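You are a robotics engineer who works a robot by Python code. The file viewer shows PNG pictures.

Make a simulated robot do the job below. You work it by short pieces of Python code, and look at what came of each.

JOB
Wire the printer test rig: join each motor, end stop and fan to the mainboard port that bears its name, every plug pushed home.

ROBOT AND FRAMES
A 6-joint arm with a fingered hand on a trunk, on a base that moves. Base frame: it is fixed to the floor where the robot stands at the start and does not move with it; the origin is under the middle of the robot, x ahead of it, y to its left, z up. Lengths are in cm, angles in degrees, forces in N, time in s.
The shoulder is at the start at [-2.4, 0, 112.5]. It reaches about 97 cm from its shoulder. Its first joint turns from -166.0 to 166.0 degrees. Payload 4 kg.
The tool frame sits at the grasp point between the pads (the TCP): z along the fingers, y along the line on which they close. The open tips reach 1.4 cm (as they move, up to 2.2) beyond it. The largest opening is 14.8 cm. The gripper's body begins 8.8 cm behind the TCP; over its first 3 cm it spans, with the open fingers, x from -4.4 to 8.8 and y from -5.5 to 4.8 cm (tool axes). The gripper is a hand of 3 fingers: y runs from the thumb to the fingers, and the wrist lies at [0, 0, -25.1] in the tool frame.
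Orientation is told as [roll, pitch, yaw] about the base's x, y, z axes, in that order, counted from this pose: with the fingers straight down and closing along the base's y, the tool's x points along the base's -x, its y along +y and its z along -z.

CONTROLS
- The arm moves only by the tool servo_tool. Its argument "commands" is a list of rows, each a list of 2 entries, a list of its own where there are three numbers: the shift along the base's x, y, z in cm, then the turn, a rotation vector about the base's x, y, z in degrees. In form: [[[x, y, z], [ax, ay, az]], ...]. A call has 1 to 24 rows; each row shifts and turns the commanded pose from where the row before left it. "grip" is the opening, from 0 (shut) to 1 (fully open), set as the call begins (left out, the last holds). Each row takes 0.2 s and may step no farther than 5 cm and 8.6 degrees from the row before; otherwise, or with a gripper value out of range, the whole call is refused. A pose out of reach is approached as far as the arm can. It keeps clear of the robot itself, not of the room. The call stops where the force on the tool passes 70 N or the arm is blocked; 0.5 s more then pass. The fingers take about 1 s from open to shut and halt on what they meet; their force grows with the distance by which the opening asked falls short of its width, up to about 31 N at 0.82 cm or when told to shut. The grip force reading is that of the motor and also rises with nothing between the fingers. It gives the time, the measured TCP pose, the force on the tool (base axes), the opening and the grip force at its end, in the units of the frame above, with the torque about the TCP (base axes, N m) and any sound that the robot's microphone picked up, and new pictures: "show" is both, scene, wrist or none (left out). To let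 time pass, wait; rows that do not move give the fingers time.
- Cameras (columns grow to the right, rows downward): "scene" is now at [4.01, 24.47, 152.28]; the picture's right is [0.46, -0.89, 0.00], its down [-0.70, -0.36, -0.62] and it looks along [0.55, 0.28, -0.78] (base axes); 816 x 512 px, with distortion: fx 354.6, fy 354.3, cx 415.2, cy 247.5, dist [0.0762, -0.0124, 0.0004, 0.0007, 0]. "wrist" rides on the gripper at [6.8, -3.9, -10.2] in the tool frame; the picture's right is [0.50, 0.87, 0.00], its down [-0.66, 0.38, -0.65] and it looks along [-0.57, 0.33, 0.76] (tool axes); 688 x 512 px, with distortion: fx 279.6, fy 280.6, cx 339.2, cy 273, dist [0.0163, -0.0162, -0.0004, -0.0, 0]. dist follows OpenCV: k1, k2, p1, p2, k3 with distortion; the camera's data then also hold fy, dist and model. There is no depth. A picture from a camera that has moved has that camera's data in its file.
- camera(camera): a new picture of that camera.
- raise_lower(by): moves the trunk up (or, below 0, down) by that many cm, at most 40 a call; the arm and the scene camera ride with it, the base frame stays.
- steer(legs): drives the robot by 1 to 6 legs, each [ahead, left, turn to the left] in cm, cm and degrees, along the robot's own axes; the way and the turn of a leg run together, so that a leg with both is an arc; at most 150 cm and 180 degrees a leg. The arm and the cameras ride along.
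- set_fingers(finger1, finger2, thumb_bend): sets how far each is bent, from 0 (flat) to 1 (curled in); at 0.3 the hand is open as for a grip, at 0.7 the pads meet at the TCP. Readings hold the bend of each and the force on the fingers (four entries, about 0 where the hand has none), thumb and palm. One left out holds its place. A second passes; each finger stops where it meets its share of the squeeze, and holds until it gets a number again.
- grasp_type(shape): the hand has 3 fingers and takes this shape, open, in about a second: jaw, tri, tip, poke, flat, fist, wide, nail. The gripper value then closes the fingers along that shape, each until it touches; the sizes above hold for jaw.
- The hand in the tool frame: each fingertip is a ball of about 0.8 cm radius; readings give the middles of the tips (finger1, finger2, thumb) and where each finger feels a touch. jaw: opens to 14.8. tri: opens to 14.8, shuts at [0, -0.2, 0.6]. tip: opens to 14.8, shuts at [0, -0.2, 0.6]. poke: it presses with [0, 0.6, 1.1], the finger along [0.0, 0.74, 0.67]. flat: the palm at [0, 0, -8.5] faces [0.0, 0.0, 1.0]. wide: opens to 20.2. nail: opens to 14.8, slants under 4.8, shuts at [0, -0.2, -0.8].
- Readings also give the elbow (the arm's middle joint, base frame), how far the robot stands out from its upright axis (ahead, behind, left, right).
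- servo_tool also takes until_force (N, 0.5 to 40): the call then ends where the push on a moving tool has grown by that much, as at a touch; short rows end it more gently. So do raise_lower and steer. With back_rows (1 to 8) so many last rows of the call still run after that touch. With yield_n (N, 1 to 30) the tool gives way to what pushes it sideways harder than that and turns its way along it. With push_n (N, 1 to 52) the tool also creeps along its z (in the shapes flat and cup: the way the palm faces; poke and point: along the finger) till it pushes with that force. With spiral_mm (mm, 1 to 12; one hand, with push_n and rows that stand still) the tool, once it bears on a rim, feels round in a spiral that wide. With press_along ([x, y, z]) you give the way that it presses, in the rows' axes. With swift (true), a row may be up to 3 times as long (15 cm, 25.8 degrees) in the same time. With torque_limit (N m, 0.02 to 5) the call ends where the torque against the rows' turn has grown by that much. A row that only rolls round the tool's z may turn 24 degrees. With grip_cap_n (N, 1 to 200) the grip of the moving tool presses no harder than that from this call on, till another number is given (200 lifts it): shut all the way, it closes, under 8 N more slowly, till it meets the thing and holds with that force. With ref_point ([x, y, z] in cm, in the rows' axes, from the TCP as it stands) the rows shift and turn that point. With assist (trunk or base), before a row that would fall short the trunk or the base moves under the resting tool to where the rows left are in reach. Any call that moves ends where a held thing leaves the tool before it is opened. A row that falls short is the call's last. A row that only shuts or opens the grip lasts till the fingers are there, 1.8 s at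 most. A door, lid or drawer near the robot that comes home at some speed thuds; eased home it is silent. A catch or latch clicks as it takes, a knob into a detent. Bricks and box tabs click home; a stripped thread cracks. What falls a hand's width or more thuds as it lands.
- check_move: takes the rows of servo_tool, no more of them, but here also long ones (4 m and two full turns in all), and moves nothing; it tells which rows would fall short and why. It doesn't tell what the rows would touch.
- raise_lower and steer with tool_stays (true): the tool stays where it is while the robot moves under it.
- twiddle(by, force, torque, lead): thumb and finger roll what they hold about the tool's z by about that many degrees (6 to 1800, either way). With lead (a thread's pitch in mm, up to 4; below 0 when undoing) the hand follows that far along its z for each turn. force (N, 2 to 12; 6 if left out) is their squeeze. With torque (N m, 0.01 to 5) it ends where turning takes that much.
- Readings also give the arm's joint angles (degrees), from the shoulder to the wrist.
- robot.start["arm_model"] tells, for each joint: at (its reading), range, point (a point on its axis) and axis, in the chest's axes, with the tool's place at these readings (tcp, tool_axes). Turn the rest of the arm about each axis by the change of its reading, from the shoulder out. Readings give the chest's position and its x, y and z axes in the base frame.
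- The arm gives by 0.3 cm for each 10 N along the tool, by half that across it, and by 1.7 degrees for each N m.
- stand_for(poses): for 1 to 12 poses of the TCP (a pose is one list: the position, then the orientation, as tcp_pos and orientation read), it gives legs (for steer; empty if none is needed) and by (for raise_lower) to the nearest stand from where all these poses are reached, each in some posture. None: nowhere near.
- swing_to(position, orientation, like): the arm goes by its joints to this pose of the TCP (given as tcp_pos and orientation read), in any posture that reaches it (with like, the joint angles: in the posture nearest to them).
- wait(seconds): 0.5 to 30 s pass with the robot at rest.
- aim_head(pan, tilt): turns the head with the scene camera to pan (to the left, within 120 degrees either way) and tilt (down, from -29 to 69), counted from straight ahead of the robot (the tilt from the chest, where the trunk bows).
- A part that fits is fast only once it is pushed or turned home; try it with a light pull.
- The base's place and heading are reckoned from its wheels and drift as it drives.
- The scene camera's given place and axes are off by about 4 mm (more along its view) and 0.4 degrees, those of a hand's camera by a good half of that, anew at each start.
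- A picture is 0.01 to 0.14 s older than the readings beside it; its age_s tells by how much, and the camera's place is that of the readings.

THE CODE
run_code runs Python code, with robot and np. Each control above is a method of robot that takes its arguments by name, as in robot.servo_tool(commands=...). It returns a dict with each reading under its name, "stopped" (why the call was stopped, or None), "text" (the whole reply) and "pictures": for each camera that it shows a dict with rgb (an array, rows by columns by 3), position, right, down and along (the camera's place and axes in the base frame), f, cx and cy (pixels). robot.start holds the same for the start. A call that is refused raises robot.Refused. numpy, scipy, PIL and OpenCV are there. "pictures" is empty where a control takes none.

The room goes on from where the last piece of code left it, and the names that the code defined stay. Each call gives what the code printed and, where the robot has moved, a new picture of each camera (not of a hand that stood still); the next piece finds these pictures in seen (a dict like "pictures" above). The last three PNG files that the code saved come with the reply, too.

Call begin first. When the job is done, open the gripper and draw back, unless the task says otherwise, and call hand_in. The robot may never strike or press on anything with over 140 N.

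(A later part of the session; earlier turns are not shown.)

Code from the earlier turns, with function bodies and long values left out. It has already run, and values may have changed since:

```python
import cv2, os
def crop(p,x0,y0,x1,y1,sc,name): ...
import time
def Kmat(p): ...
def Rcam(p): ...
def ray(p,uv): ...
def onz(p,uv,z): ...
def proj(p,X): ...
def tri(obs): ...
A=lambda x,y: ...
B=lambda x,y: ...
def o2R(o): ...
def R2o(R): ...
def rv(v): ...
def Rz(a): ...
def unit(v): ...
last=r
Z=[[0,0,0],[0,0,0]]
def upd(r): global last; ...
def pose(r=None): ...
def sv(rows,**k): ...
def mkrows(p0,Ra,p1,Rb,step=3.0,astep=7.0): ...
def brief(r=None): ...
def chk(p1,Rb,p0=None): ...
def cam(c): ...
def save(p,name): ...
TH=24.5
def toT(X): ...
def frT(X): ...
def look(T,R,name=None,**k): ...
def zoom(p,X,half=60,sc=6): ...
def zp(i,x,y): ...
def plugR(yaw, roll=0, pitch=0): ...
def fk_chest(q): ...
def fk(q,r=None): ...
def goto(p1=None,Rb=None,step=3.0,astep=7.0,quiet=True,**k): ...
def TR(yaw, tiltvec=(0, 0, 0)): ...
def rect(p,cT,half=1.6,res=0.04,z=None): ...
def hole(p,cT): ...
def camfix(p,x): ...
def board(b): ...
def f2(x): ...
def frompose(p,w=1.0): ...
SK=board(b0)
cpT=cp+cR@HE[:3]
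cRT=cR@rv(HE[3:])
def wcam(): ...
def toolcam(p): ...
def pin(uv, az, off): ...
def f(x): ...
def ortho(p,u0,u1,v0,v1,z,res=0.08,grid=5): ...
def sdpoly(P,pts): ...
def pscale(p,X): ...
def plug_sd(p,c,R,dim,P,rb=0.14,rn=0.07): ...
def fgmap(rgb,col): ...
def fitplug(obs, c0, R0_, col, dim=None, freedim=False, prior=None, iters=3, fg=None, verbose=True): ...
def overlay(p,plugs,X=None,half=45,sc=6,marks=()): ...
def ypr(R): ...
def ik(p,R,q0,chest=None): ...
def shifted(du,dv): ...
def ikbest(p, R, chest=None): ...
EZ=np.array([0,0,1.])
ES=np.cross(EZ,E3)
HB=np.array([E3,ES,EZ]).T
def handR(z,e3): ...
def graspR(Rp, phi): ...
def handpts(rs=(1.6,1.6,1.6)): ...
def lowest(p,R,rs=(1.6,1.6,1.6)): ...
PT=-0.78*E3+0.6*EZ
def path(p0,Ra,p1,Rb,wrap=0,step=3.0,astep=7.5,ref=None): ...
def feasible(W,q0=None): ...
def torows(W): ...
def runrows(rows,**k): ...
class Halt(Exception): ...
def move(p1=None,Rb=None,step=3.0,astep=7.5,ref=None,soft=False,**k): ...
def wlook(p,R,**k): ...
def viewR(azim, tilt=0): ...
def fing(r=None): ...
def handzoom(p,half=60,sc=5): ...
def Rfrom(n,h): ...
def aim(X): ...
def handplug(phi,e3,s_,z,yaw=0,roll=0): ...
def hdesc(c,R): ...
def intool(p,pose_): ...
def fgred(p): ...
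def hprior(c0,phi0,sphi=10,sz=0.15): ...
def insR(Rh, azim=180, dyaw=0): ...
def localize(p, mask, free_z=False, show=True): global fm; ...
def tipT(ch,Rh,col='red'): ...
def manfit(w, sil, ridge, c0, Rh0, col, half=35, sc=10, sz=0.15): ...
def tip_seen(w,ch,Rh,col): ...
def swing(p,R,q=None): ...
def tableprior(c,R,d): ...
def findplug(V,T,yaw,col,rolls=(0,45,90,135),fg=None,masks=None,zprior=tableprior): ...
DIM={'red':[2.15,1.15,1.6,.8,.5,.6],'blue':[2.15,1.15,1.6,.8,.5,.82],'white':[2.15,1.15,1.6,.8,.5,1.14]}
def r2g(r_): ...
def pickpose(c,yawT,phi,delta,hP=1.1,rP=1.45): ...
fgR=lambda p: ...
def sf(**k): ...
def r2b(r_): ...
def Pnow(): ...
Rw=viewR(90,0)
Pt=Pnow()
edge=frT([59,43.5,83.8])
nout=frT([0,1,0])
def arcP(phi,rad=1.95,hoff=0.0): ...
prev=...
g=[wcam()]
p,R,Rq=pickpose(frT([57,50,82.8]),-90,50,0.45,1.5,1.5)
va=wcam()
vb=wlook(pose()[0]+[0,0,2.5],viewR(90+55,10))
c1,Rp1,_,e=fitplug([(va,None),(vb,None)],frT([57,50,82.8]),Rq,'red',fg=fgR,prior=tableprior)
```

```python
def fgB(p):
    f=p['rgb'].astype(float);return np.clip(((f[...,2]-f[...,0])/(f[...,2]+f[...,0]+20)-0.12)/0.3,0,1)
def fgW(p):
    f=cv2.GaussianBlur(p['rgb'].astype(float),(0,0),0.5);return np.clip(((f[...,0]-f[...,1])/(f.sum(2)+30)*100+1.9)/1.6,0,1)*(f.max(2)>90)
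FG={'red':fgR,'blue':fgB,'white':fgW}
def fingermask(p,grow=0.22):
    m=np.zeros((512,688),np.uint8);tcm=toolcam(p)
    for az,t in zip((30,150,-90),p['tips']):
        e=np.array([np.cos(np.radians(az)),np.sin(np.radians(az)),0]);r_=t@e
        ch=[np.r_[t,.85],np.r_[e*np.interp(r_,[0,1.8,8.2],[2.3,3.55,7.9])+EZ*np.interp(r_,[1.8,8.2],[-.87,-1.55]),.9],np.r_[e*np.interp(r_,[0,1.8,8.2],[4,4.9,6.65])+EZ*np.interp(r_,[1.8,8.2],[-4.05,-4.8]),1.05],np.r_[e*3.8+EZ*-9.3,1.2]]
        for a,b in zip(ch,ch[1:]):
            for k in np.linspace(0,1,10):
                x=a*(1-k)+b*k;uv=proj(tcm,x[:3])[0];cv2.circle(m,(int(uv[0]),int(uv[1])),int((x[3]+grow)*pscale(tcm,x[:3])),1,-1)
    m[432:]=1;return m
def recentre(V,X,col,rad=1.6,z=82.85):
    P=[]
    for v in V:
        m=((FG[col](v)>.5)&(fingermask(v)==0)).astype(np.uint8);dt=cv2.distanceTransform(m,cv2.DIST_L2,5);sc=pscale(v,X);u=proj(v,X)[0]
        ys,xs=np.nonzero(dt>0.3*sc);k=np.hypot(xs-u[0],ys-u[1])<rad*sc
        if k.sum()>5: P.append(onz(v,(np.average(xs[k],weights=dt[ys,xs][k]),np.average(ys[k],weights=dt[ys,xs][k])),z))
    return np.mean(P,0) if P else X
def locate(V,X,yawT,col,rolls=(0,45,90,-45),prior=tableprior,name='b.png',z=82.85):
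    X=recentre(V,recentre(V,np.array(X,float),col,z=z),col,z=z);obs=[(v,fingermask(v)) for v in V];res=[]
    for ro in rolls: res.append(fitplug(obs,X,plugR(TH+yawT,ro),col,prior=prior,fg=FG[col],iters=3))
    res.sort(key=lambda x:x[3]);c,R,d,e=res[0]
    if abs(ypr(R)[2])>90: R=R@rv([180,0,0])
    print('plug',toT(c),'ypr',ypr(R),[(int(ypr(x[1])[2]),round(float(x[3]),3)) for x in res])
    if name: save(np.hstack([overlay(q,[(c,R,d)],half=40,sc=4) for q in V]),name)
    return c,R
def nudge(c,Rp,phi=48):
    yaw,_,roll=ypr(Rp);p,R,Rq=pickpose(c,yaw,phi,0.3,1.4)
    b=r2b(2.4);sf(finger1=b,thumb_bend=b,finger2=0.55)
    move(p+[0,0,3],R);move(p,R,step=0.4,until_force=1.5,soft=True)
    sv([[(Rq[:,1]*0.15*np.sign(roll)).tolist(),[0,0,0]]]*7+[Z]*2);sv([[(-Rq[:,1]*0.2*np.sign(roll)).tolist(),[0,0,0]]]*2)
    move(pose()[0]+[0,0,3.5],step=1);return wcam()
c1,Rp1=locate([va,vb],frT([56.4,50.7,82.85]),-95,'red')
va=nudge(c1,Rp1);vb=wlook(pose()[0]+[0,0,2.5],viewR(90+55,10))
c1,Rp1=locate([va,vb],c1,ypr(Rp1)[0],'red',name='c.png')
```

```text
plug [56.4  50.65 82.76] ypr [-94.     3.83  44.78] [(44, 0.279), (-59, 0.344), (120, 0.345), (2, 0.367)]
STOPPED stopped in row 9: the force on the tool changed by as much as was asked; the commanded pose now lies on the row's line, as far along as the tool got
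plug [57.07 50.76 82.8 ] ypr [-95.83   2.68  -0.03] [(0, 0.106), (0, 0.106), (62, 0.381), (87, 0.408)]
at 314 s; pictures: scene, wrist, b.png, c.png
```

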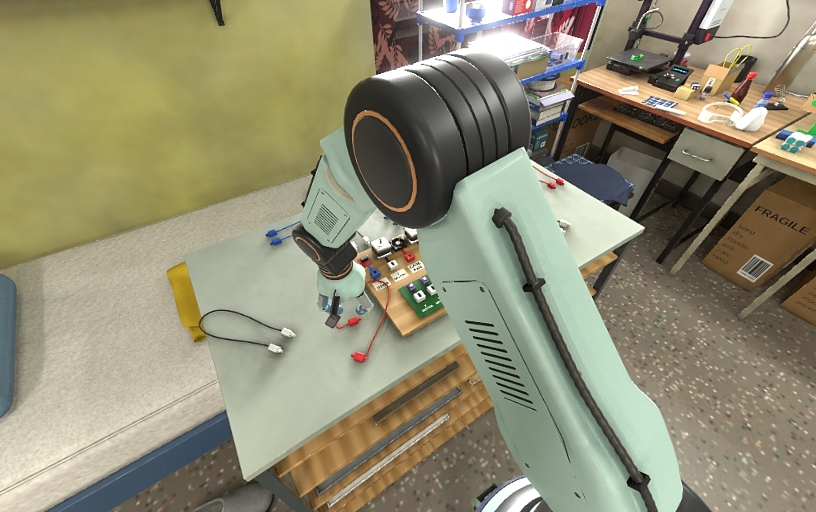

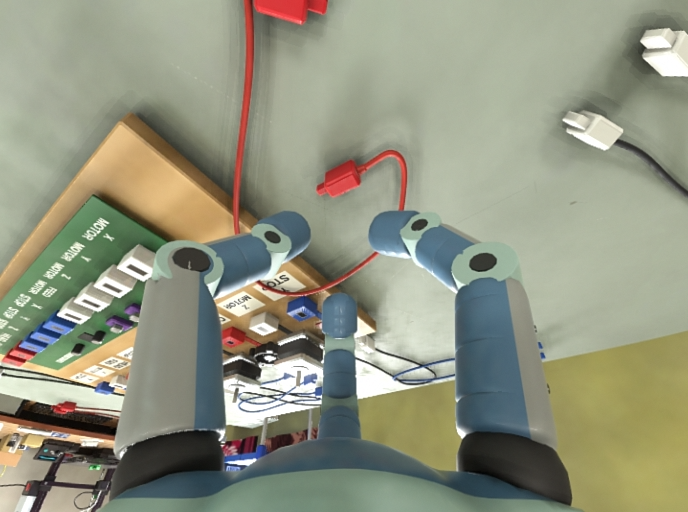

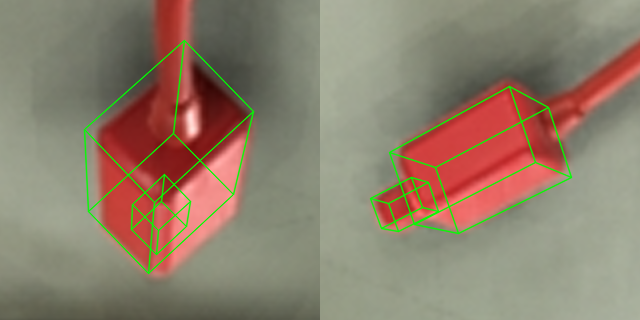

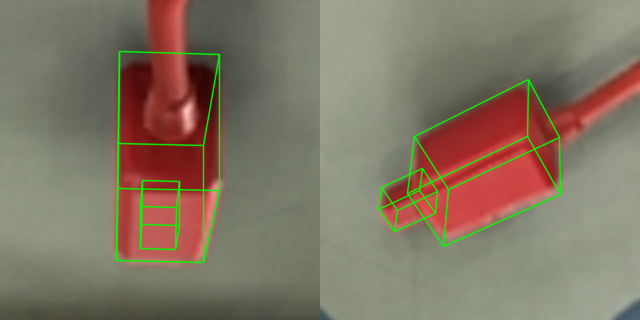

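```python
def descend(c,Rp,phi,delta,flat=False):
    p,R,Rq=pickpose(c,ypr(Rp)[0],phi,delta,1.1,1.5)
    b=0.615 if flat else 0.625
    sf(finger1=b,thumb_bend=b,finger2=0.58)
    move(p+[0,0,3.5],R);move(p+[0,0,.7],R,step=.7)
    b=0.632 if flat else 0.647
    sf(finger1=b,thumb_bend=b)
    p0=pose()[0];sv([[((p-p0)*[1,1,0]).tolist(),[0,0,0]]]+[[[0,0,-.1],[0,0,0]]]*12,until_force=1.0)
    print('down at',toT(pose()[0]-p),last['finger forces'])
    sv([[[0,0,.04],[0,0,0]],Z])
descend(c1,Rp1,42,0.55)
g=[wcam()]
for b in (0.665,0.675,0.685):
    sf(finger1=b,thumb_bend=b);fing();g.append(wcam())
sv([[[0,0,.5],[0,0,0]]]*6+[Z]*2);fing()
save(np.hstack([handzoom(q,45,4) for q in g]),'a.png')
```

```text
down at [-0.08 -0.17 -0.01] [0.0, 0.0, 0.2, 0.0, 1.0, 0.1]
tips(e3,s,z) [[-0.8, -1.36, 0.65], [3.26, 0.03, 0.57], [-0.83, 1.37, 0.57]] touch [] ff [0.2, 0.0, 0.0, 0.1, 0.2, 0.0] gf 0.3 F [0.2, 0.5, 0.6]
tips(e3,s,z) [[-0.64, -1.06, 0.53], [3.26, 0.03, 0.57], [-0.79, 1.29, 0.55]] touch [[-0.74, -0.58, 0.56], None, [-0.78, 0.6, 0.58]] ff [4.7, 0.0, 0.0, 0.1, 4.7, 0.0] gf 4.3 F [0.2, -0.3, 0.3]
tips(e3,s,z) [[-0.47, -1.39, 0.68], [3.26, 0.03, 0.57], [-0.52, 0.91, 0.56]] touch [[-0.52, -0.86, 0.64], None, [-0.47, 0.31, 0.63]] ff [8.5, 0.0, 0.0, 0.1, 8.4, 0.0] gf 8.2 F [0.0, 0.0, 0.1]
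tips(e3,s,z) [[-0.47, -1.39, 0.68], [3.26, 0.03, 0.57], [-0.52, 0.91, 0.56]] touch [[-0.5, -0.91, 0.71], None, [-0.47, 0.22, 0.76]] ff [8.4, 0.0, 0.0, 0.1, 8.4, 0.0] gf 7.8 F [-0.8, 0.1, -0.5]
at 328 s; pictures: scene, wrist, a.png
```

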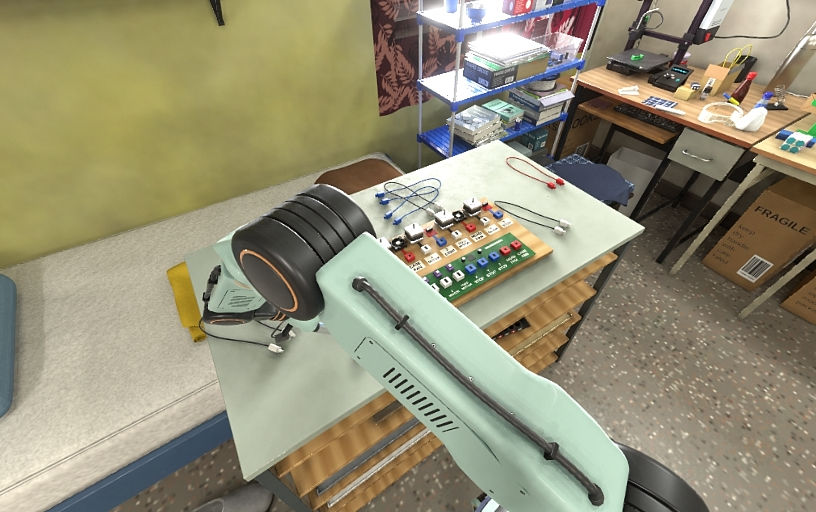

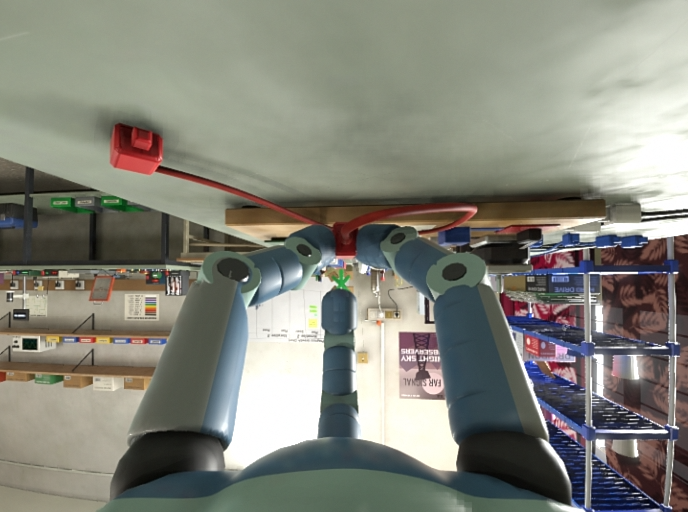

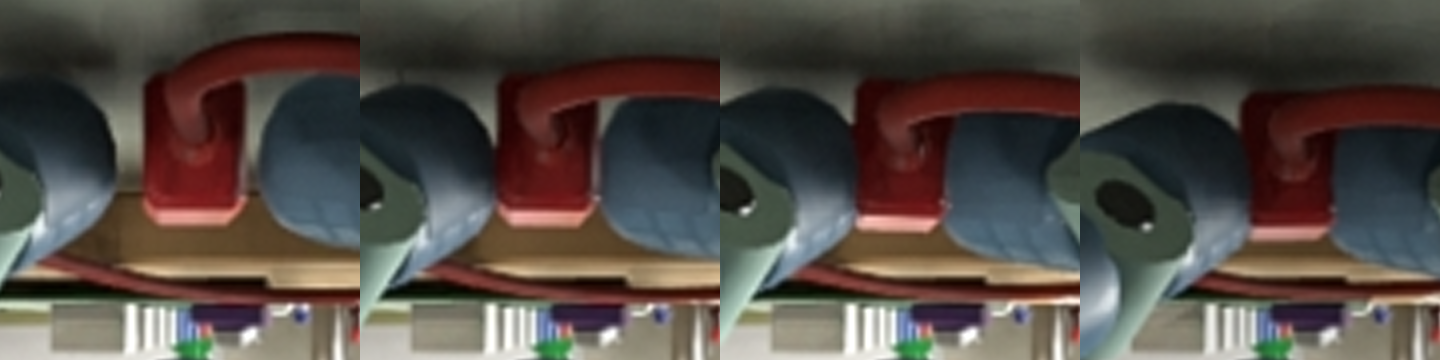

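```python
Pt=Pnow();print(HB.T@Pt)
move(frT([58.5,48,87])-Rw@Pt,Rw,step=1.5)
move(frT([58.5,45.6,85.0])-Rw@Pt,Rw,step=.7)
g=[wcam()]
sv([[(-nout*.1).tolist(),[0,0,0]]]*14,until_force=0.8);print(last['stopped'],toT(pose()[0]+Rw@Pt))
for k in range(7):
    ph=42-6*k;d=2.35*np.radians(6)*(-nout*np.cos(np.radians(ph-3))+np.array([0,0,1.])*np.sin(np.radians(ph-3))*.8)
    r=sv([[(d/2).tolist(),[0,0,0]]]*2+[Z]*2);print(ph,toT(r['mean force']),r['finger forces'],(np.array(r['fingertips'])@HB).round(2)[[0,2]].tolist());g.append(wcam())
    if np.linalg.norm(r['mean force'])>7: break
save(np.vstack([np.hstack([handzoom(q,45,4) for q in (g*8)[i:i+4]]) for i in (0,4)]),'a.png')
```

```text
[-0.49 -0.24  0.62]
stopped in row 11: the force on the tool changed by as much as was asked; the commanded pose now lies on the row's line, as far along as the tool got [58.58 44.72 85.03]
42 [0.51 1.57 0.17] [8.2, 0.0, 0.0, 0.0, 8.1, 0.0] [[-0.47, -1.39, 0.68], [-0.52, 0.91, 0.56]]
36 [0.08 1.89 0.16] [8.2, 0.1, 0.0, 0.0, 8.1, 0.1] [[-0.57, -1.4, 0.74], [-0.52, 0.91, 0.56]]
30 [-0.3   1.62 -0.1 ] [8.0, 0.0, 0.0, 0.1, 8.4, 0.0] [[-0.57, -1.4, 0.74], [-0.52, 0.91, 0.56]]
24 [ 0.01  2.15 -0.32] [8.2, 0.0, 0.1, 0.0, 8.3, 0.0] [[-0.57, -1.4, 0.74], [-0.52, 0.91, 0.56]]
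18 [ 0.14  1.59 -0.39] [8.1, 0.1, 0.0, 0.0, 8.0, 0.0] [[-0.57, -1.4, 0.74], [-0.52, 0.91, 0.56]]
12 [-0.45  1.78  0.08] [8.1, 0.1, 0.0, 0.0, 8.5, 0.0] [[-0.57, -1.4, 0.74], [-0.52, 0.91, 0.56]]
6 [-0.16  2.34  0.55] [8.3, 0.0, 0.0, 0.0, 8.2, 0.1] [[-0.57, -1.4, 0.74], [-0.52, 0.91, 0.56]]
at 340 s; pictures: scene, wrist, a.png
```

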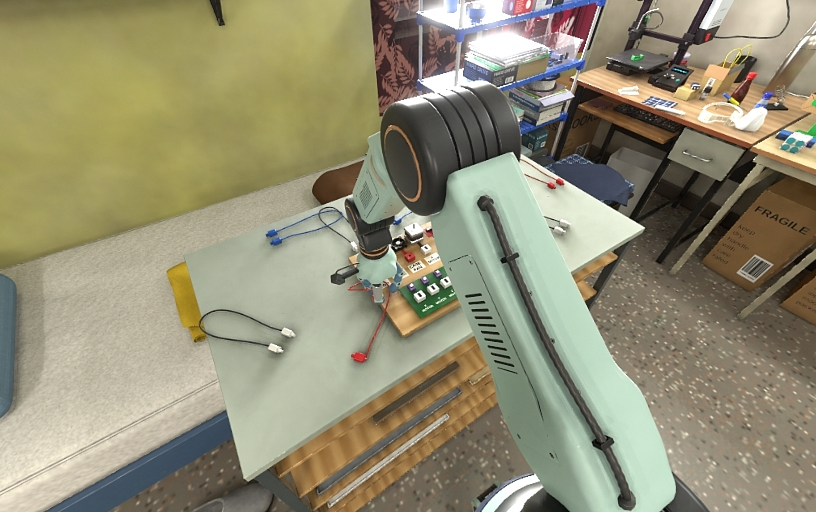

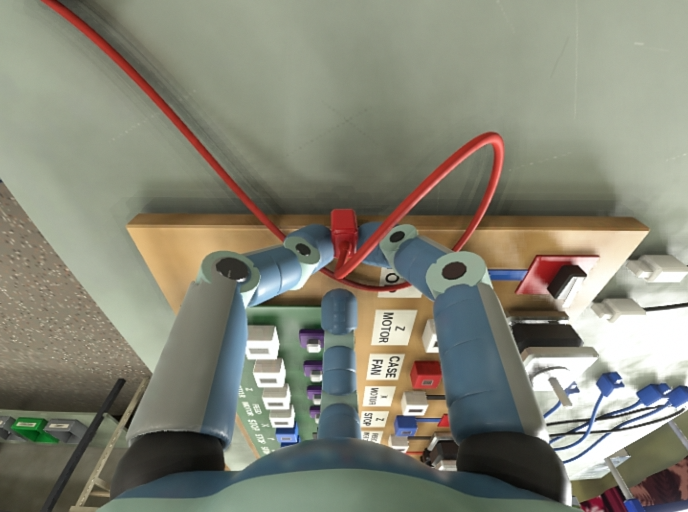

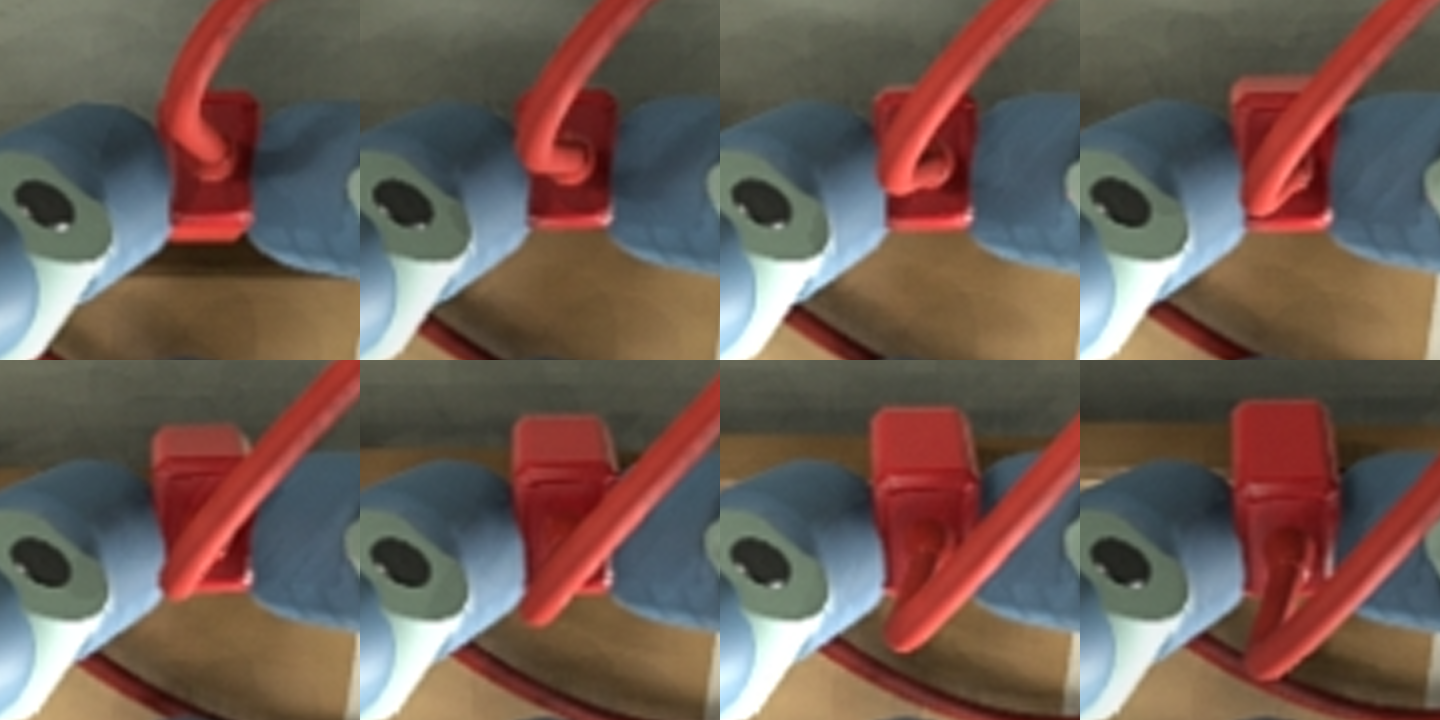

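```python
sv([[(nout*.8).tolist(),[0,0,0]]]*4+[Z]);g=[wcam()];fing()
sf(finger2=0.69);fing();g.append(wcam())
sv([Z]*6,grip=0.0,grip_cap_n=16);fing();g.append(wcam())
upd(robot.wait(seconds=6));fing();g.append(wcam())
save(np.hstack([handzoom(q,45,4) for q in g]),'a.png')
```

```text
tips(e3,s,z) [[-0.57, -1.4, 0.74], [3.26, 0.03, 0.57], [-0.52, 0.91, 0.56]] touch [[-0.49, -0.89, 0.63], None, [-0.58, 0.42, 0.64]] ff [8.3, 0.0, 0.0, 0.0, 8.3, 0.0] gf 8.3 F [-0.3, 1.2, -0.2]
tips(e3,s,z) [[-0.54, -1.38, 0.72], [1.04, 0.02, 0.6], [-0.65, 1.08, 0.67]] touch [[-0.54, -0.66, 0.78], None, [-0.66, 0.39, 0.61]] ff [3.3, 0.0, 0.0, 0.0, 3.4, 0.0] gf 3.6 F [0.7, 0.0, -0.5]
tips(e3,s,z) [[-0.44, -1.22, 0.59], [0.19, 0.07, 0.37], [-0.6, 0.98, 0.61]] touch [[-0.52, -0.62, 0.68], [-0.34, -0.07, 0.48], [-0.6, 0.59, 0.56]] ff [11.1, 5.6, 0.0, 0.0, 11.3, 0.0] gf 11.1 F [-0.8, -0.1, -0.2]
tips(e3,s,z) [[-0.65, -1.1, 0.62], [0.17, 0.02, 0.27], [-0.6, 0.98, 0.61]] touch [[-0.62, -0.65, 0.53], [-0.32, 0.02, 0.45], [-0.69, 0.61, 0.67]] ff [14.3, 3.0, 0.0, 0.1, 14.3, 0.0] gf 11.1 F [0.6, -0.4, 0.2]
at 350 s; pictures: scene, wrist, a.png
```

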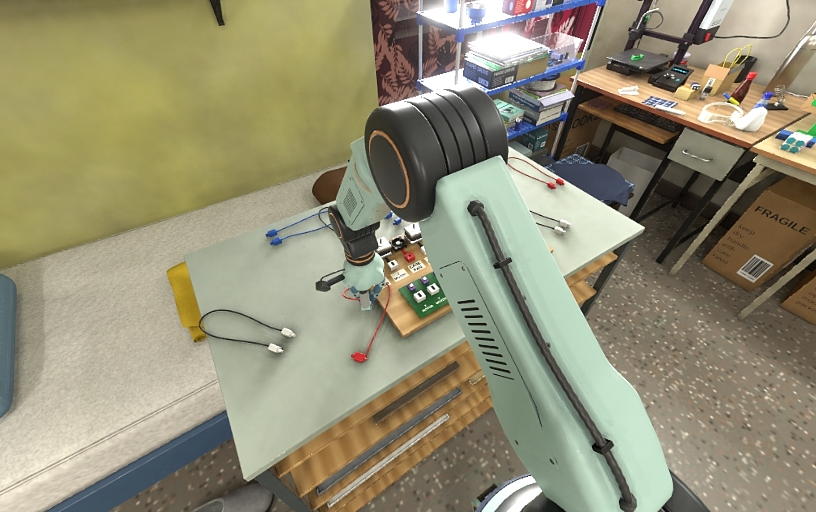

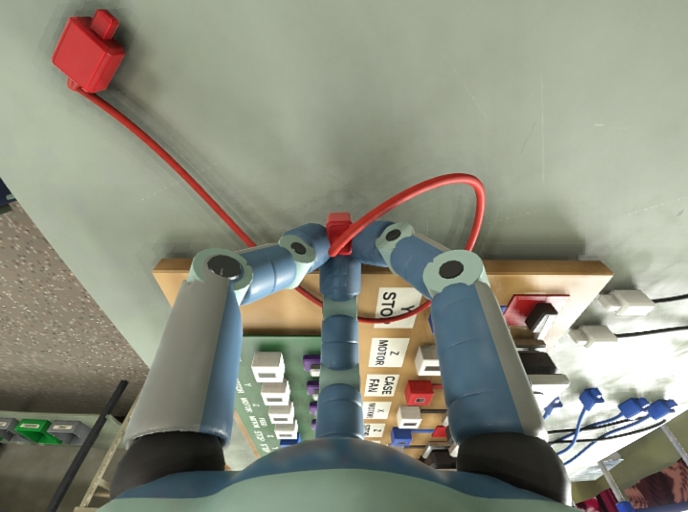

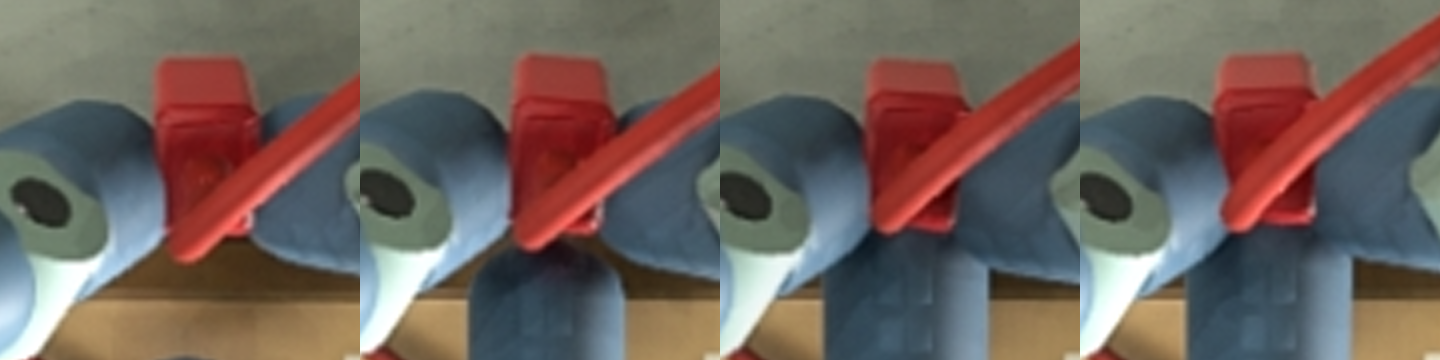

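```python
from scipy.optimize import minimize
from scipy.ndimage import map_coordinates
def edgepts(p,c,R,dim,rb=0.13,n=9,nose=True):
    # image points and normals on the visible outline and ridges of the body
    hf=np.array(dim[:3])/2;o=(p['position']-c)@R;P=[];N=[];Wt=[];sc=pscale(p,c)
    for ax in range(3):
        a,b=[k for k in range(3) if k!=ax]
        for sa in(-1,1):
            for sb in(-1,1):
                va=sa*o[a]-hf[a];vb=sb*o[b]-hf[b]
                if va<=0 and vb<=0: continue
                X=np.zeros((n,3));X[:,ax]=np.linspace(-1,1,n)*(hf[ax]-.25)
                if va>0 and vb>0: da=db=.65*rb
                elif va>0: t=np.array([(va+rb)*0-max(-vb,0),va]);t=unit([max(-vb,1e-3),va]);da,db=rb*t[0]*.9,rb*t[1]*.95
                else: t=unit([vb,max(-va,1e-3)]);da,db=rb*t[0]*.95,rb*t[1]*.9
                X[:,a]=sa*(hf[a]-rb+da);X[:,b]=sb*(hf[b]-rb+db)
                uv=proj(p,X@R.T+c);d=uv[-1]-uv[0];ln=np.linalg.norm(d)
                P.append(uv);N.append(np.tile([-d[1]/ln,d[0]/ln],(n,1)));Wt.append(np.full(n,min(ln/12,1)*(0.6 if(va>0 and vb>0) else 1)))
    return np.vstack(P),np.vstack(N),np.concatenate(Wt)
def handfit(w,c0,R0_,col,sig=(.25,.15,.3,8,5,5),tries=12,seed=0):
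    wt=toolcam(w);im=np.sqrt(w['rgb'].astype(np.float32)/255)*100;rng=np.random.default_rng(seed);G={}
    for s_ in (1.5,0.7):
        f=cv2.GaussianBlur(im,(0,0),s_);G[s_]=[(cv2.Sobel(f[...,k],cv2.CV_32F,1,0)/8,cv2.Sobel(f[...,k],cv2.CV_32F,0,1)/8) for k in range(3)]
    sg=np.array(sig,float)
    def un(x): x=x*sg;return c0+R0_@[x[0],x[1],x[2]],R0_@rv([x[5],x[3],x[4]])
    def cost(x,s_):
        c,R=un(x);P,N,Wt=edgepts(wt,c,R,DIM[col]);co=[P[:,1],P[:,0]]
        g=np.sqrt(sum((map_coordinates(gx,co,order=1)*N[:,0]+map_coordinates(gy,co,order=1)*N[:,1])**2 for gx,gy in G[s_]))
        return -60*np.sum(Wt*g/(g+6))/np.sum(Wt)+0.35*x@x
    res=[]
    for k in range(tries):
        x=rng.normal(size=6)*(.7 if k else 0)
        for s_,st in((1.5,.6),(0.7,.2)):
            x=minimize(cost,x,args=(s_,),method='Nelder-Mead',options=dict(initial_simplex=np.vstack([x,x+np.eye(6)*st]),maxfev=160,xatol=.02,fatol=.01)).x
        res.append((cost(x,.7),x))
    res.sort(key=lambda t:t[0]);c,R=un(res[0][1])
    print('hand',hdesc(c,R),'tip',(HB.T@tipT(c,R,col)).round(2),[(round(float(a),1),hdesc(*un(x))['phi']) for a,x in res[:4]]);return c,R
def pinchprior(phi,delta=.55,hoff=.45,flat=False):
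    c,R=handplug(phi,0,0,0);c=Pnow()+R[:,0]*delta-R[:,2]*hoff
    return c,(R@rv([90,0,0]) if flat else R)
def showhand(w,c,R,col,name='a.png'):
    save(np.hstack([handzoom(w,35,8),overlay(toolcam(w),[(c,R,DIM[col])],X=PT,half=35,sc=8)]),name)
t0=time.time();w=g[-1];c0,Rh0=pinchprior(21);print(hdesc(c0,Rh0))
ch,Rh=handfit(w,c0,Rh0,'red');print(time.time()-t0);showhand(w,ch,Rh,'red')
```

```text
{'c': [-0.85, -0.06, 1.29], 'phi': 21.0, 'yaw': 0.0, 'roll': 0.0}
hand {'c': [-0.81, -0.08, 1.25], 'phi': 30.0, 'yaw': -1.6, 'roll': -1.7} tip [ 0.12 -0.13  2.88] [(-32.9, 30.0), (-32.9, 30.0), (-32.8, 30.0), (-32.8, 30.0)]
1.991234540939331
at 350 s; pictures: a.png
```

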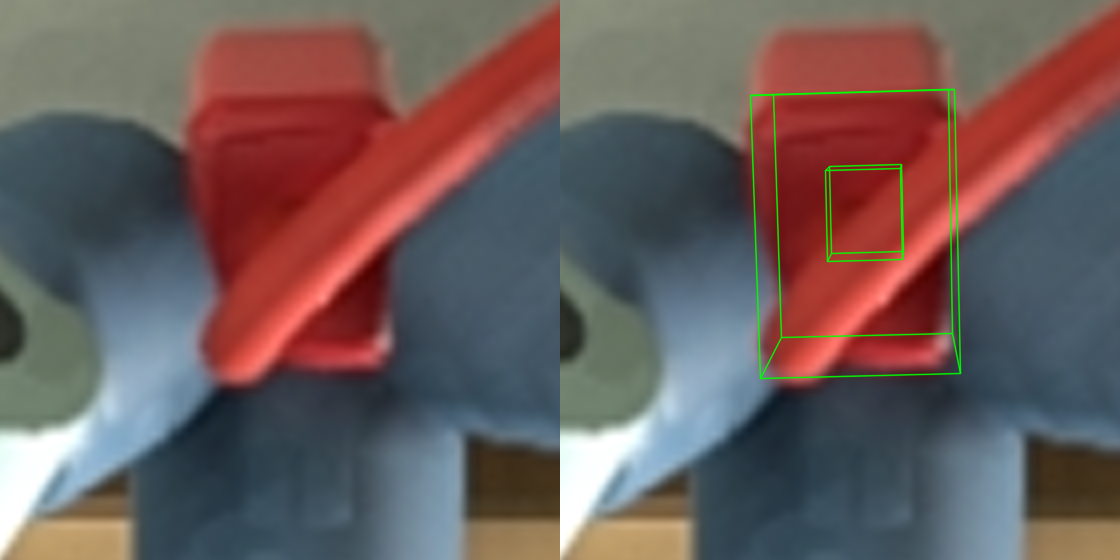

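```python
def handfit(w,c0,R0_,col,sig=(.25,.15,.3,10,5,5),tries=14,seed=0):
    wt=toolcam(w);im=np.sqrt(w['rgb'].astype(np.float32)/255)*100;rng=np.random.default_rng(seed);G={}
    for s_ in (1.3,0.7):
        f=cv2.GaussianBlur(im,(0,0),s_);G[s_]=[(cv2.Sobel(f[...,k],cv2.CV_32F,1,0)/8,cv2.Sobel(f[...,k],cv2.CV_32F,0,1)/8) for k in range(3)]
    sg=np.array(sig,float);rear=c0-R0_[:,0]*DIM[col][0]/2
    def un(x): x=x*sg;R=R0_@rv([x[5],x[3],x[4]]);return rear+R0_@[x[0],x[1],x[2]]+R[:,0]*DIM[col][0]/2,R
    def cost(x,s_):
        c,R=un(x);P,N,Wt=edgepts(wt,c,R,DIM[col]);co=[P[:,1],P[:,0]]
        g=np.sqrt(sum((map_coordinates(gx,co,order=1)*N[:,0]+map_coordinates(gy,co,order=1)*N[:,1])**2 for gx,gy in G[s_]))
        # edges that nearly coincide count once
        D=np.abs(((P[:,None]-P[None])*N[:,None]).sum(-1));T=np.linalg.norm(P[:,None]-P[None],axis=-1);grp=np.arange(len(P))//9
        near=np.where((np.abs(N@N.T)>.9)&(grp[:,None]!=grp[None])&(T<5),np.exp(-(D/2.2)**2),0).max(1)
        return -1.5*np.sum(Wt*(g/(g+6)-.2)/(1+near))+0.35*x@x
    res=[]
    for k in range(tries):
        x=rng.normal(size=6)*.5;x[3]=np.linspace(-1.4,1.4,tries)[k]
        for s_,st in((1.3,.4),(0.7,.2)):
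            x=minimize(cost,x,args=(s_,),method='Nelder-Mead',options=dict(initial_simplex=np.vstack([x,x+np.eye(6)*st]),maxfev=200,xatol=.02,fatol=.01)).x
        res.append((cost(x,.7),x))
    res.sort(key=lambda t:t[0]);c,R=un(res[0][1])
    print('hand',hdesc(c,R),'tip',(HB.T@tipT(c,R,col)).round(2),[(round(float(a),1),hdesc(*un(x))['phi']) for a,x in res[:8:2]]);return c,R
t0=time.time();ch,Rh=handfit(w,c0,Rh0,'red');print(time.time()-t0);showhand(w,ch,Rh,'red')
```

```text
hand {'c': [-0.9, -0.03, 1.45], 'phi': 12.9, 'yaw': 1.3, 'roll': -1.5} tip [-0.48  0.01  3.28] [(-27.4, 12.9), (-27.4, 12.8), (-27.4, 12.8), (-27.3, 14.0)]
4.1064112186431885
at 350 s; pictures: a.png
```

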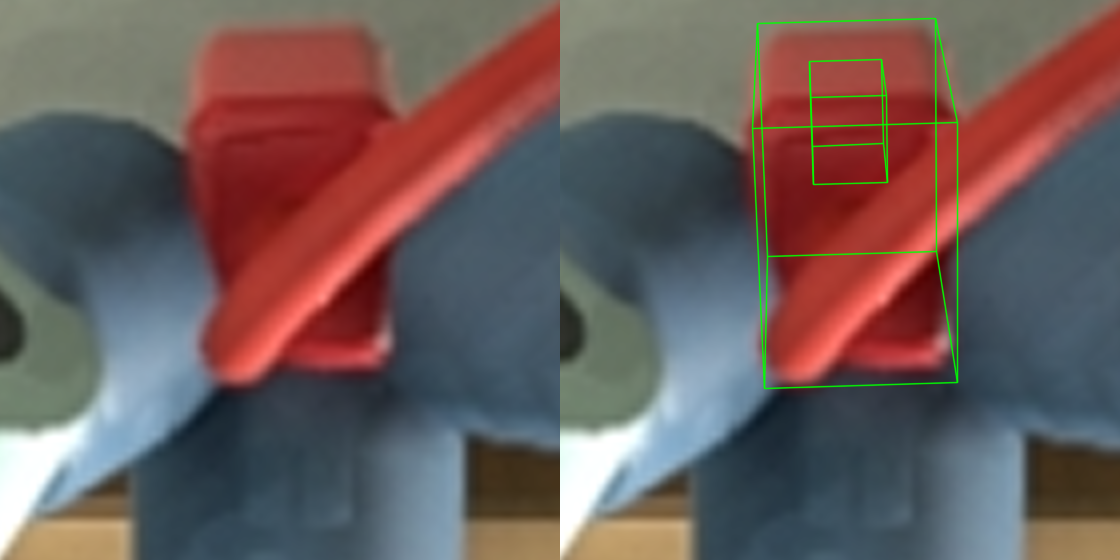

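```python
Ri=insR(Rh);col='red'
move(pose()[0]+[0,0,8],step=1.5)
move(frT([60,42,96]),Ri,step=1.5,astep=5)
tgt=frT(SK['dCF']+[.15,-.3,0])
move(tgt+[0,0,2.2]-Ri@tipT(ch,Rh),Ri,step=1.5);brief();fing()
w=wcam();b=localize(w,fingermask(w));tgt=frT(board(b)['dCF'])
ch,Rh=handfit(w,ch,Rh,'red',sig=(.15,.1,.15,4,3,3),tries=6)
def sockpoly(X,hu=.33,hv=.3): return np.array([X+frT([a*hu,b_*hv,0]) for a,b_ in((1,1),(1,-1),(-1,-1),(-1,1))])
def plug_seen(w,ch,Rh):
    M=Rcam(w)@cRT.T;return w['position']+M@(ch-cpT),M@Rh
def showins(w,ch,Rh,tgt,col,half=50,sc=6):
    c,R=plug_seen(w,ch,Rh);return overlay(w,[(c,R,DIM[col])],half=half,sc=sc,marks=[sockpoly(tgt,DIM[col][5]/2+.04)])
print(toT(tip_seen(w,ch,Rh,col)-tgt))
save(np.hstack([zoom(w,plug_seen(w,ch,Rh)[0],50,6)[0],showins(w,ch,Rh,tgt,col)]),'a.png')
```

```text
t 358.3 p [46.33, 53.86, 90.34] o [-5.5, 12.0, 172.3] F [-0.1, 0.5, 0.2] w 0.59 ff [15.5, 3.4, 0.1, 0.0, 15.6, 0.0] J [17.8, 36.9, 0.0, 91.0, 8.4, 32.1, 98.3]  
tips(e3,s,z) [[-0.65, -1.1, 0.62], [0.3, 0.04, 0.47], [-0.6, 0.98, 0.61]] touch [[-0.66, -0.65, 0.56], [-0.39, 0.05, 0.49], [-0.59, 0.5, 0.61]] ff [15.5, 3.4, 0.1, 0.0, 15.6, 0.0] gf 12.5 F [-0.1, 0.5, 0.2]
board [ 0.12 -0.36  0.11 -0.02] ['pXM', 'pZM', 'pFM', 'pZS', 'dYS', 'dZM', 'dXM', 'dZS'] rms px 0.15
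hand {'c': [-0.93, -0.06, 1.46], 'phi': 11.3, 'yaw': 5.9, 'roll': -0.0} tip [-0.56  0.13  3.29] [(-33.1, 11.3), (-33.1, 11.4), (-33.0, 11.4)]
[0.19 0.11 2.2 ]
at 358 s; pictures: scene, wrist, a.png
```

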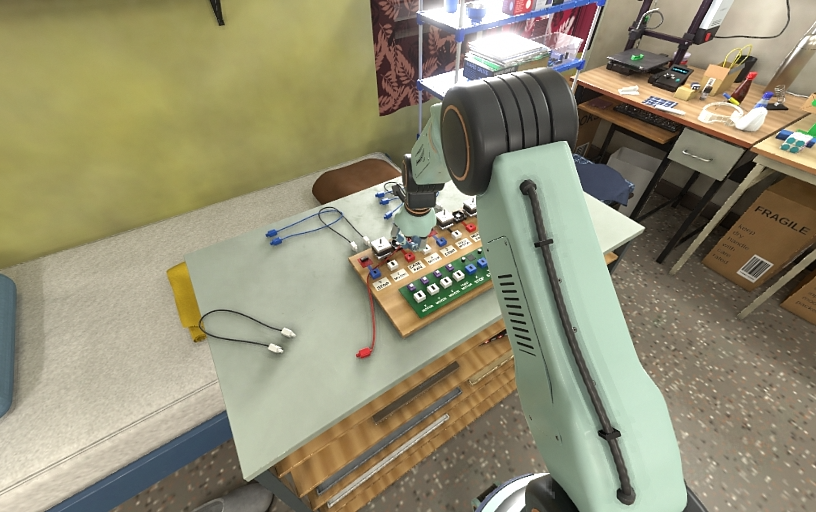

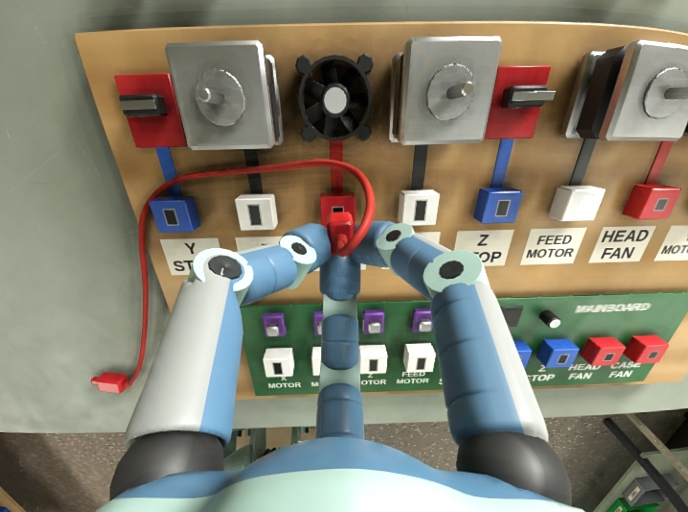

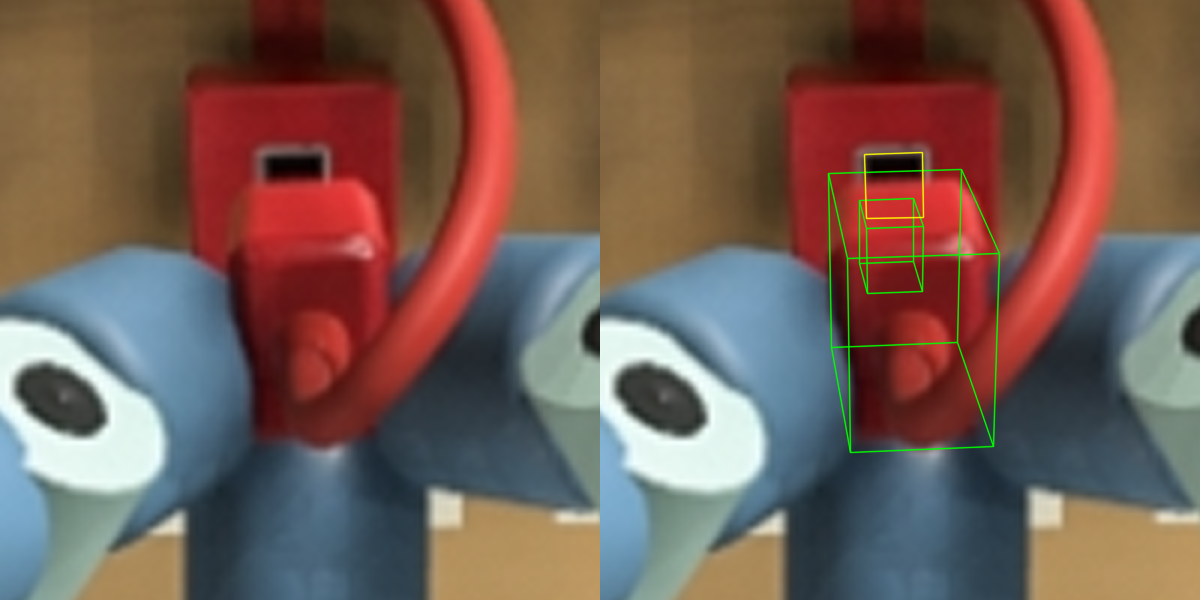

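```python
ch,Rh=handplug(13,-0.9,-0.04,1.45,yaw=0,roll=0);Rh=Rh@Rz(1.5 if (Rh@Rz(1.5))[:,0]@ES>0 else -1.5);print(hdesc(ch,Rh))
def shift(d,n=None,hold=1,**k):
    d=np.array(d,float);n=n or max(1,int(np.ceil(np.linalg.norm(d)/1.0)));return sv([[(d/n).tolist(),[0,0,0]]]*n+[Z]*hold,**k)
def texts(r): return [l for l in r['text'].split('\n') if any(w in l for w in('sound','click','heard','left the','felt','spiral','sank'))]
def probe(maxd,step=0.1,lim=1.5,verbose=True):
    for i in range(int(round(maxd/step))):
        r=sv([[[0,0,-step],[0,0,0]],Z,Z,Z]);F=toT(r['mean force'])
        if verbose: print(round((i+1)*step,2),r['tcp_pos'][2],F,r['finger forces'],texts(r))
        if F[2]>lim: return (i+1)*step,F
    return None,F
err=tip_seen(w,ch,Rh,col)-tgt;print(toT(err))
shift(-err+frT([0,0.7,0.7]))
d,F=probe(1.6)
```

```text
{'c': [-0.9, -0.04, 1.45], 'phi': 13.0, 'yaw': 1.5, 'roll': 0.0}
[ 0.1  -0.01  2.2 ]
0.1 88.88 [-0.23 -0.12  0.12] [15.8, 2.8, 0.0, 0.0, 15.6, 0.0] []
0.2 88.82 [ 0.25 -0.19 -0.17] [16.6, 3.1, 0.0, 0.0, 16.8, 0.0] []
0.3 88.81 [ 0.27 -0.31 -0.3 ] [17.2, 3.3, 0.0, 0.1, 17.0, 0.1] []
0.4 88.62 [ 0.17 -0.02 -0.31] [17.3, 3.3, 0.1, 0.0, 17.1, 0.0] []
0.5 88.46 [ 0.05  0.18 -0.07] [17.2, 3.4, 0.1, 0.0, 17.2, 0.0] []
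0.6 88.45 [ 0.04  0.21 -0.07] [17.4, 3.3, 0.1, 0.0, 16.9, 0.0] []
0.7 88.4 [-0.01  0.21  0.37] [17.6, 3.2, 0.0, 0.0, 17.4, 0.0] []
0.8 88.17 [-0.18 -0.11 -0.38] [17.7, 3.1, 0.1, 0.0, 17.7, 0.0] []
0.9 88.13 [ 0.18 -0.06 -0.1 ] [18.0, 3.2, 0.0, 0.0, 18.0, 0.0] []
1.0 88.0 [0.2  0.18 0.02] [17.9, 3.3, 0.0, 0.0, 17.9, 0.0] []
1.1 88.03 [-0.34  0.19  0.42] [18.0, 3.3, 0.0, 0.1, 18.0, 0.0] []
1.2 87.99 [-0.35 -0.22  1.86] [19.4, 3.4, 0.0, 0.2, 18.9, 0.0] []
at 375 s; pictures: scene, wrist
```

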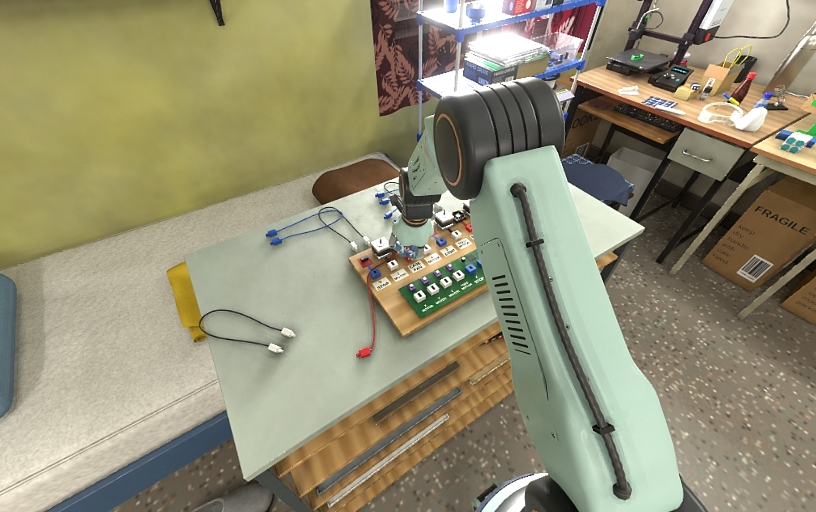

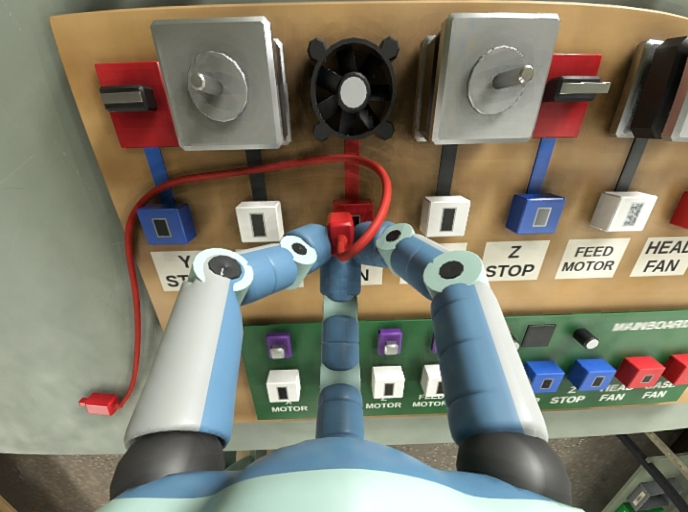

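```python
def fixdepth(ch,Rh,dz):
    # tip is dz higher than believed: slide along the line of sight
    los=unit(tipT(ch,Rh)-cpT);return ch-los*dz/(los@Rh[:,0])
ch=fixdepth(ch,Rh,0.4);print(hdesc(ch,Rh))
shift([0,0,0.4])
w=wcam();b=localize(w,fingermask(w));tgt=frT(board(b)['dCF']);err=tip_seen(w,ch,Rh,col)-tgt;print(toT(err))
shift(-err*[1,1,0])
w=wcam();b=localize(w,fingermask(w));tgt=frT(board(b)['dCF']);err=tip_seen(w,ch,Rh,col)-tgt;print(toT(err))
save(np.hstack([zoom(w,plug_seen(w,ch,Rh)[0],50,6)[0],showins(w,ch,Rh,tgt,col)]),'a.png')
shift(-err*[1,1,0])
d,F=probe(1.3,lim=3)
```

```text
{'c': [-1.11, -0.04, 1.09], 'phi': 13.0, 'yaw': 1.5, 'roll': 0.0}
board [ 0.09 -0.31  0.13 -0.  ] ['pXM', 'pZM', 'dYS', 'dXM', 'dZS'] rms px 0.18
[0.09 0.79 0.49]
board [ 0.11 -0.32  0.07 -0.02] ['pXM', 'pZM', 'dYS', 'dXM', 'dZS'] rms px 0.12
[-0.07  0.07  0.59]
0.1 88.16 [ 0.03 -0.   -0.19] [18.6, 3.3, 0.1, 0.0, 18.2, 0.1] []
0.2 88.13 [-0.27 -0.04 -0.17] [18.7, 3.3, 0.0, 0.0, 18.2, 0.0] []
0.3 87.91 [0.36 0.96 0.48] [18.1, 2.9, 0.0, 0.0, 18.9, 0.1] []
0.4 87.89 [-0.49  1.26  1.36] [18.3, 3.3, 0.1, 0.0, 19.5, 0.0] []
0.5 87.69 [-0.32  1.09  2.94] [18.8, 3.5, 0.1, 0.1, 19.8, 0.0] []
0.6 87.74 [-0.6   2.05  2.47] [18.4, 3.5, 0.0, 0.0, 20.6, 0.1] []
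0.7 87.7 [-0.43  1.49  4.02] [18.7, 3.5, 0.0, 0.0, 20.3, 0.0] []
at 387 s; pictures: scene, wrist, a.png
```

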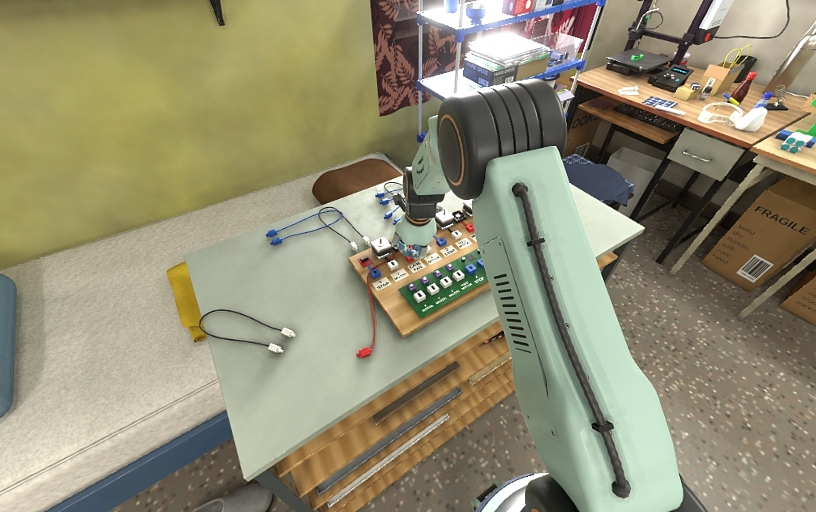

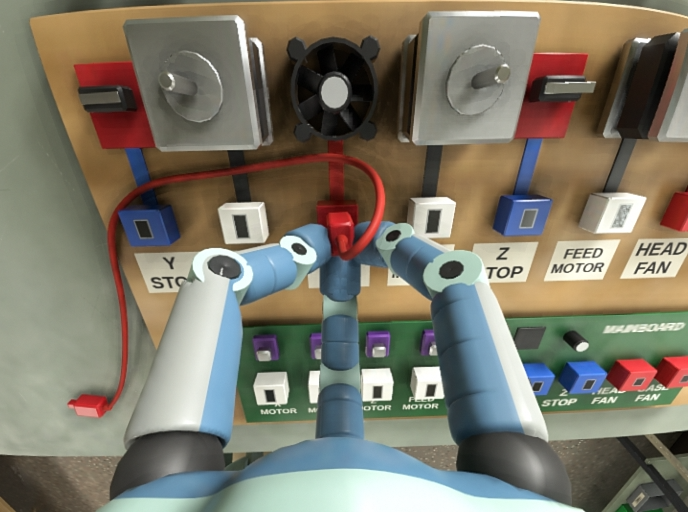

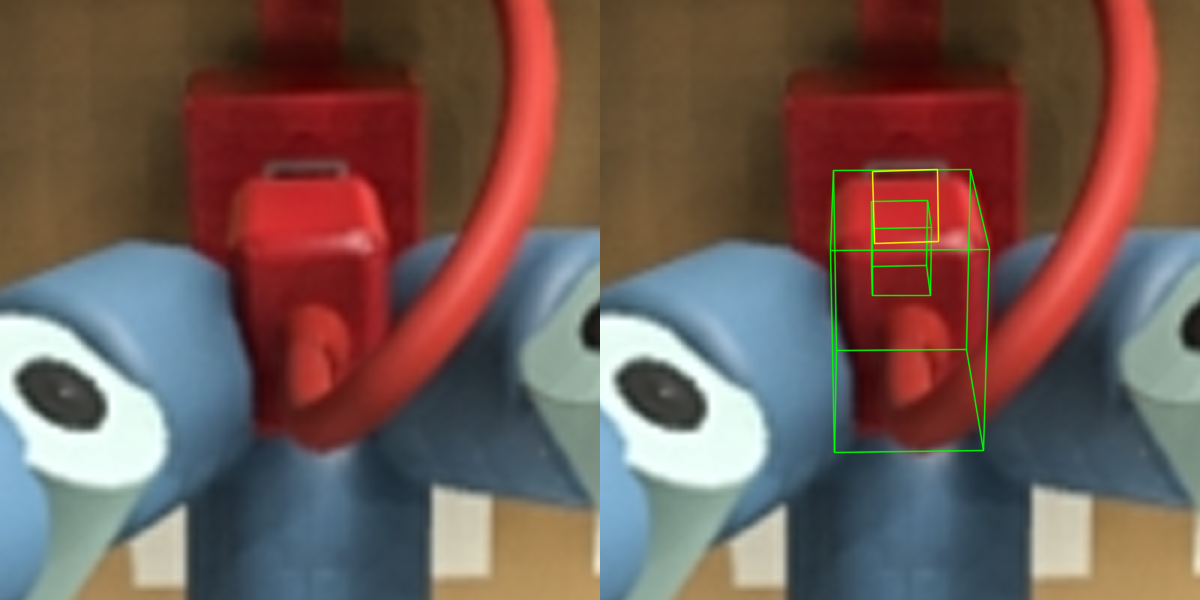

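```python
def mf(r=None): return toT((r or last)['mean force'])
for d in ([0,.06,0],[0,.06,0],[-.04,.04,0]):
    r=shift(frT(d),hold=4);print(r['tcp_pos'][2],mf(),r['finger forces'],texts(r))
w=wcam();b=localize(w,fingermask(w));tgt=frT(board(b)['dCF']);err=tip_seen(w,ch,Rh,col)-tgt;print(toT(err))
save(np.hstack([zoom(w,plug_seen(w,ch,Rh)[0],50,6)[0],showins(w,ch,Rh,tgt,col)]),'a.png')
```

```text
87.72 [-0.88  1.02  5.4 ] [19.0, 3.7, 0.1, 0.0, 20.4, 0.0] []
87.66 [-1.   -0.25  4.78] [19.6, 3.7, 0.0, 0.0, 19.4, 0.1] []
87.65 [-0.79 -0.08  4.57] [19.5, 3.8, 0.1, 0.0, 19.3, 0.1] []
board [ 0.09 -0.29  0.03 -0.01] ['pXM', 'pZM', 'dYS', 'dZS'] rms px 0.19
[ 0.14 -0.01 -0.12]
at 391 s; pictures: scene, wrist, a.png
```

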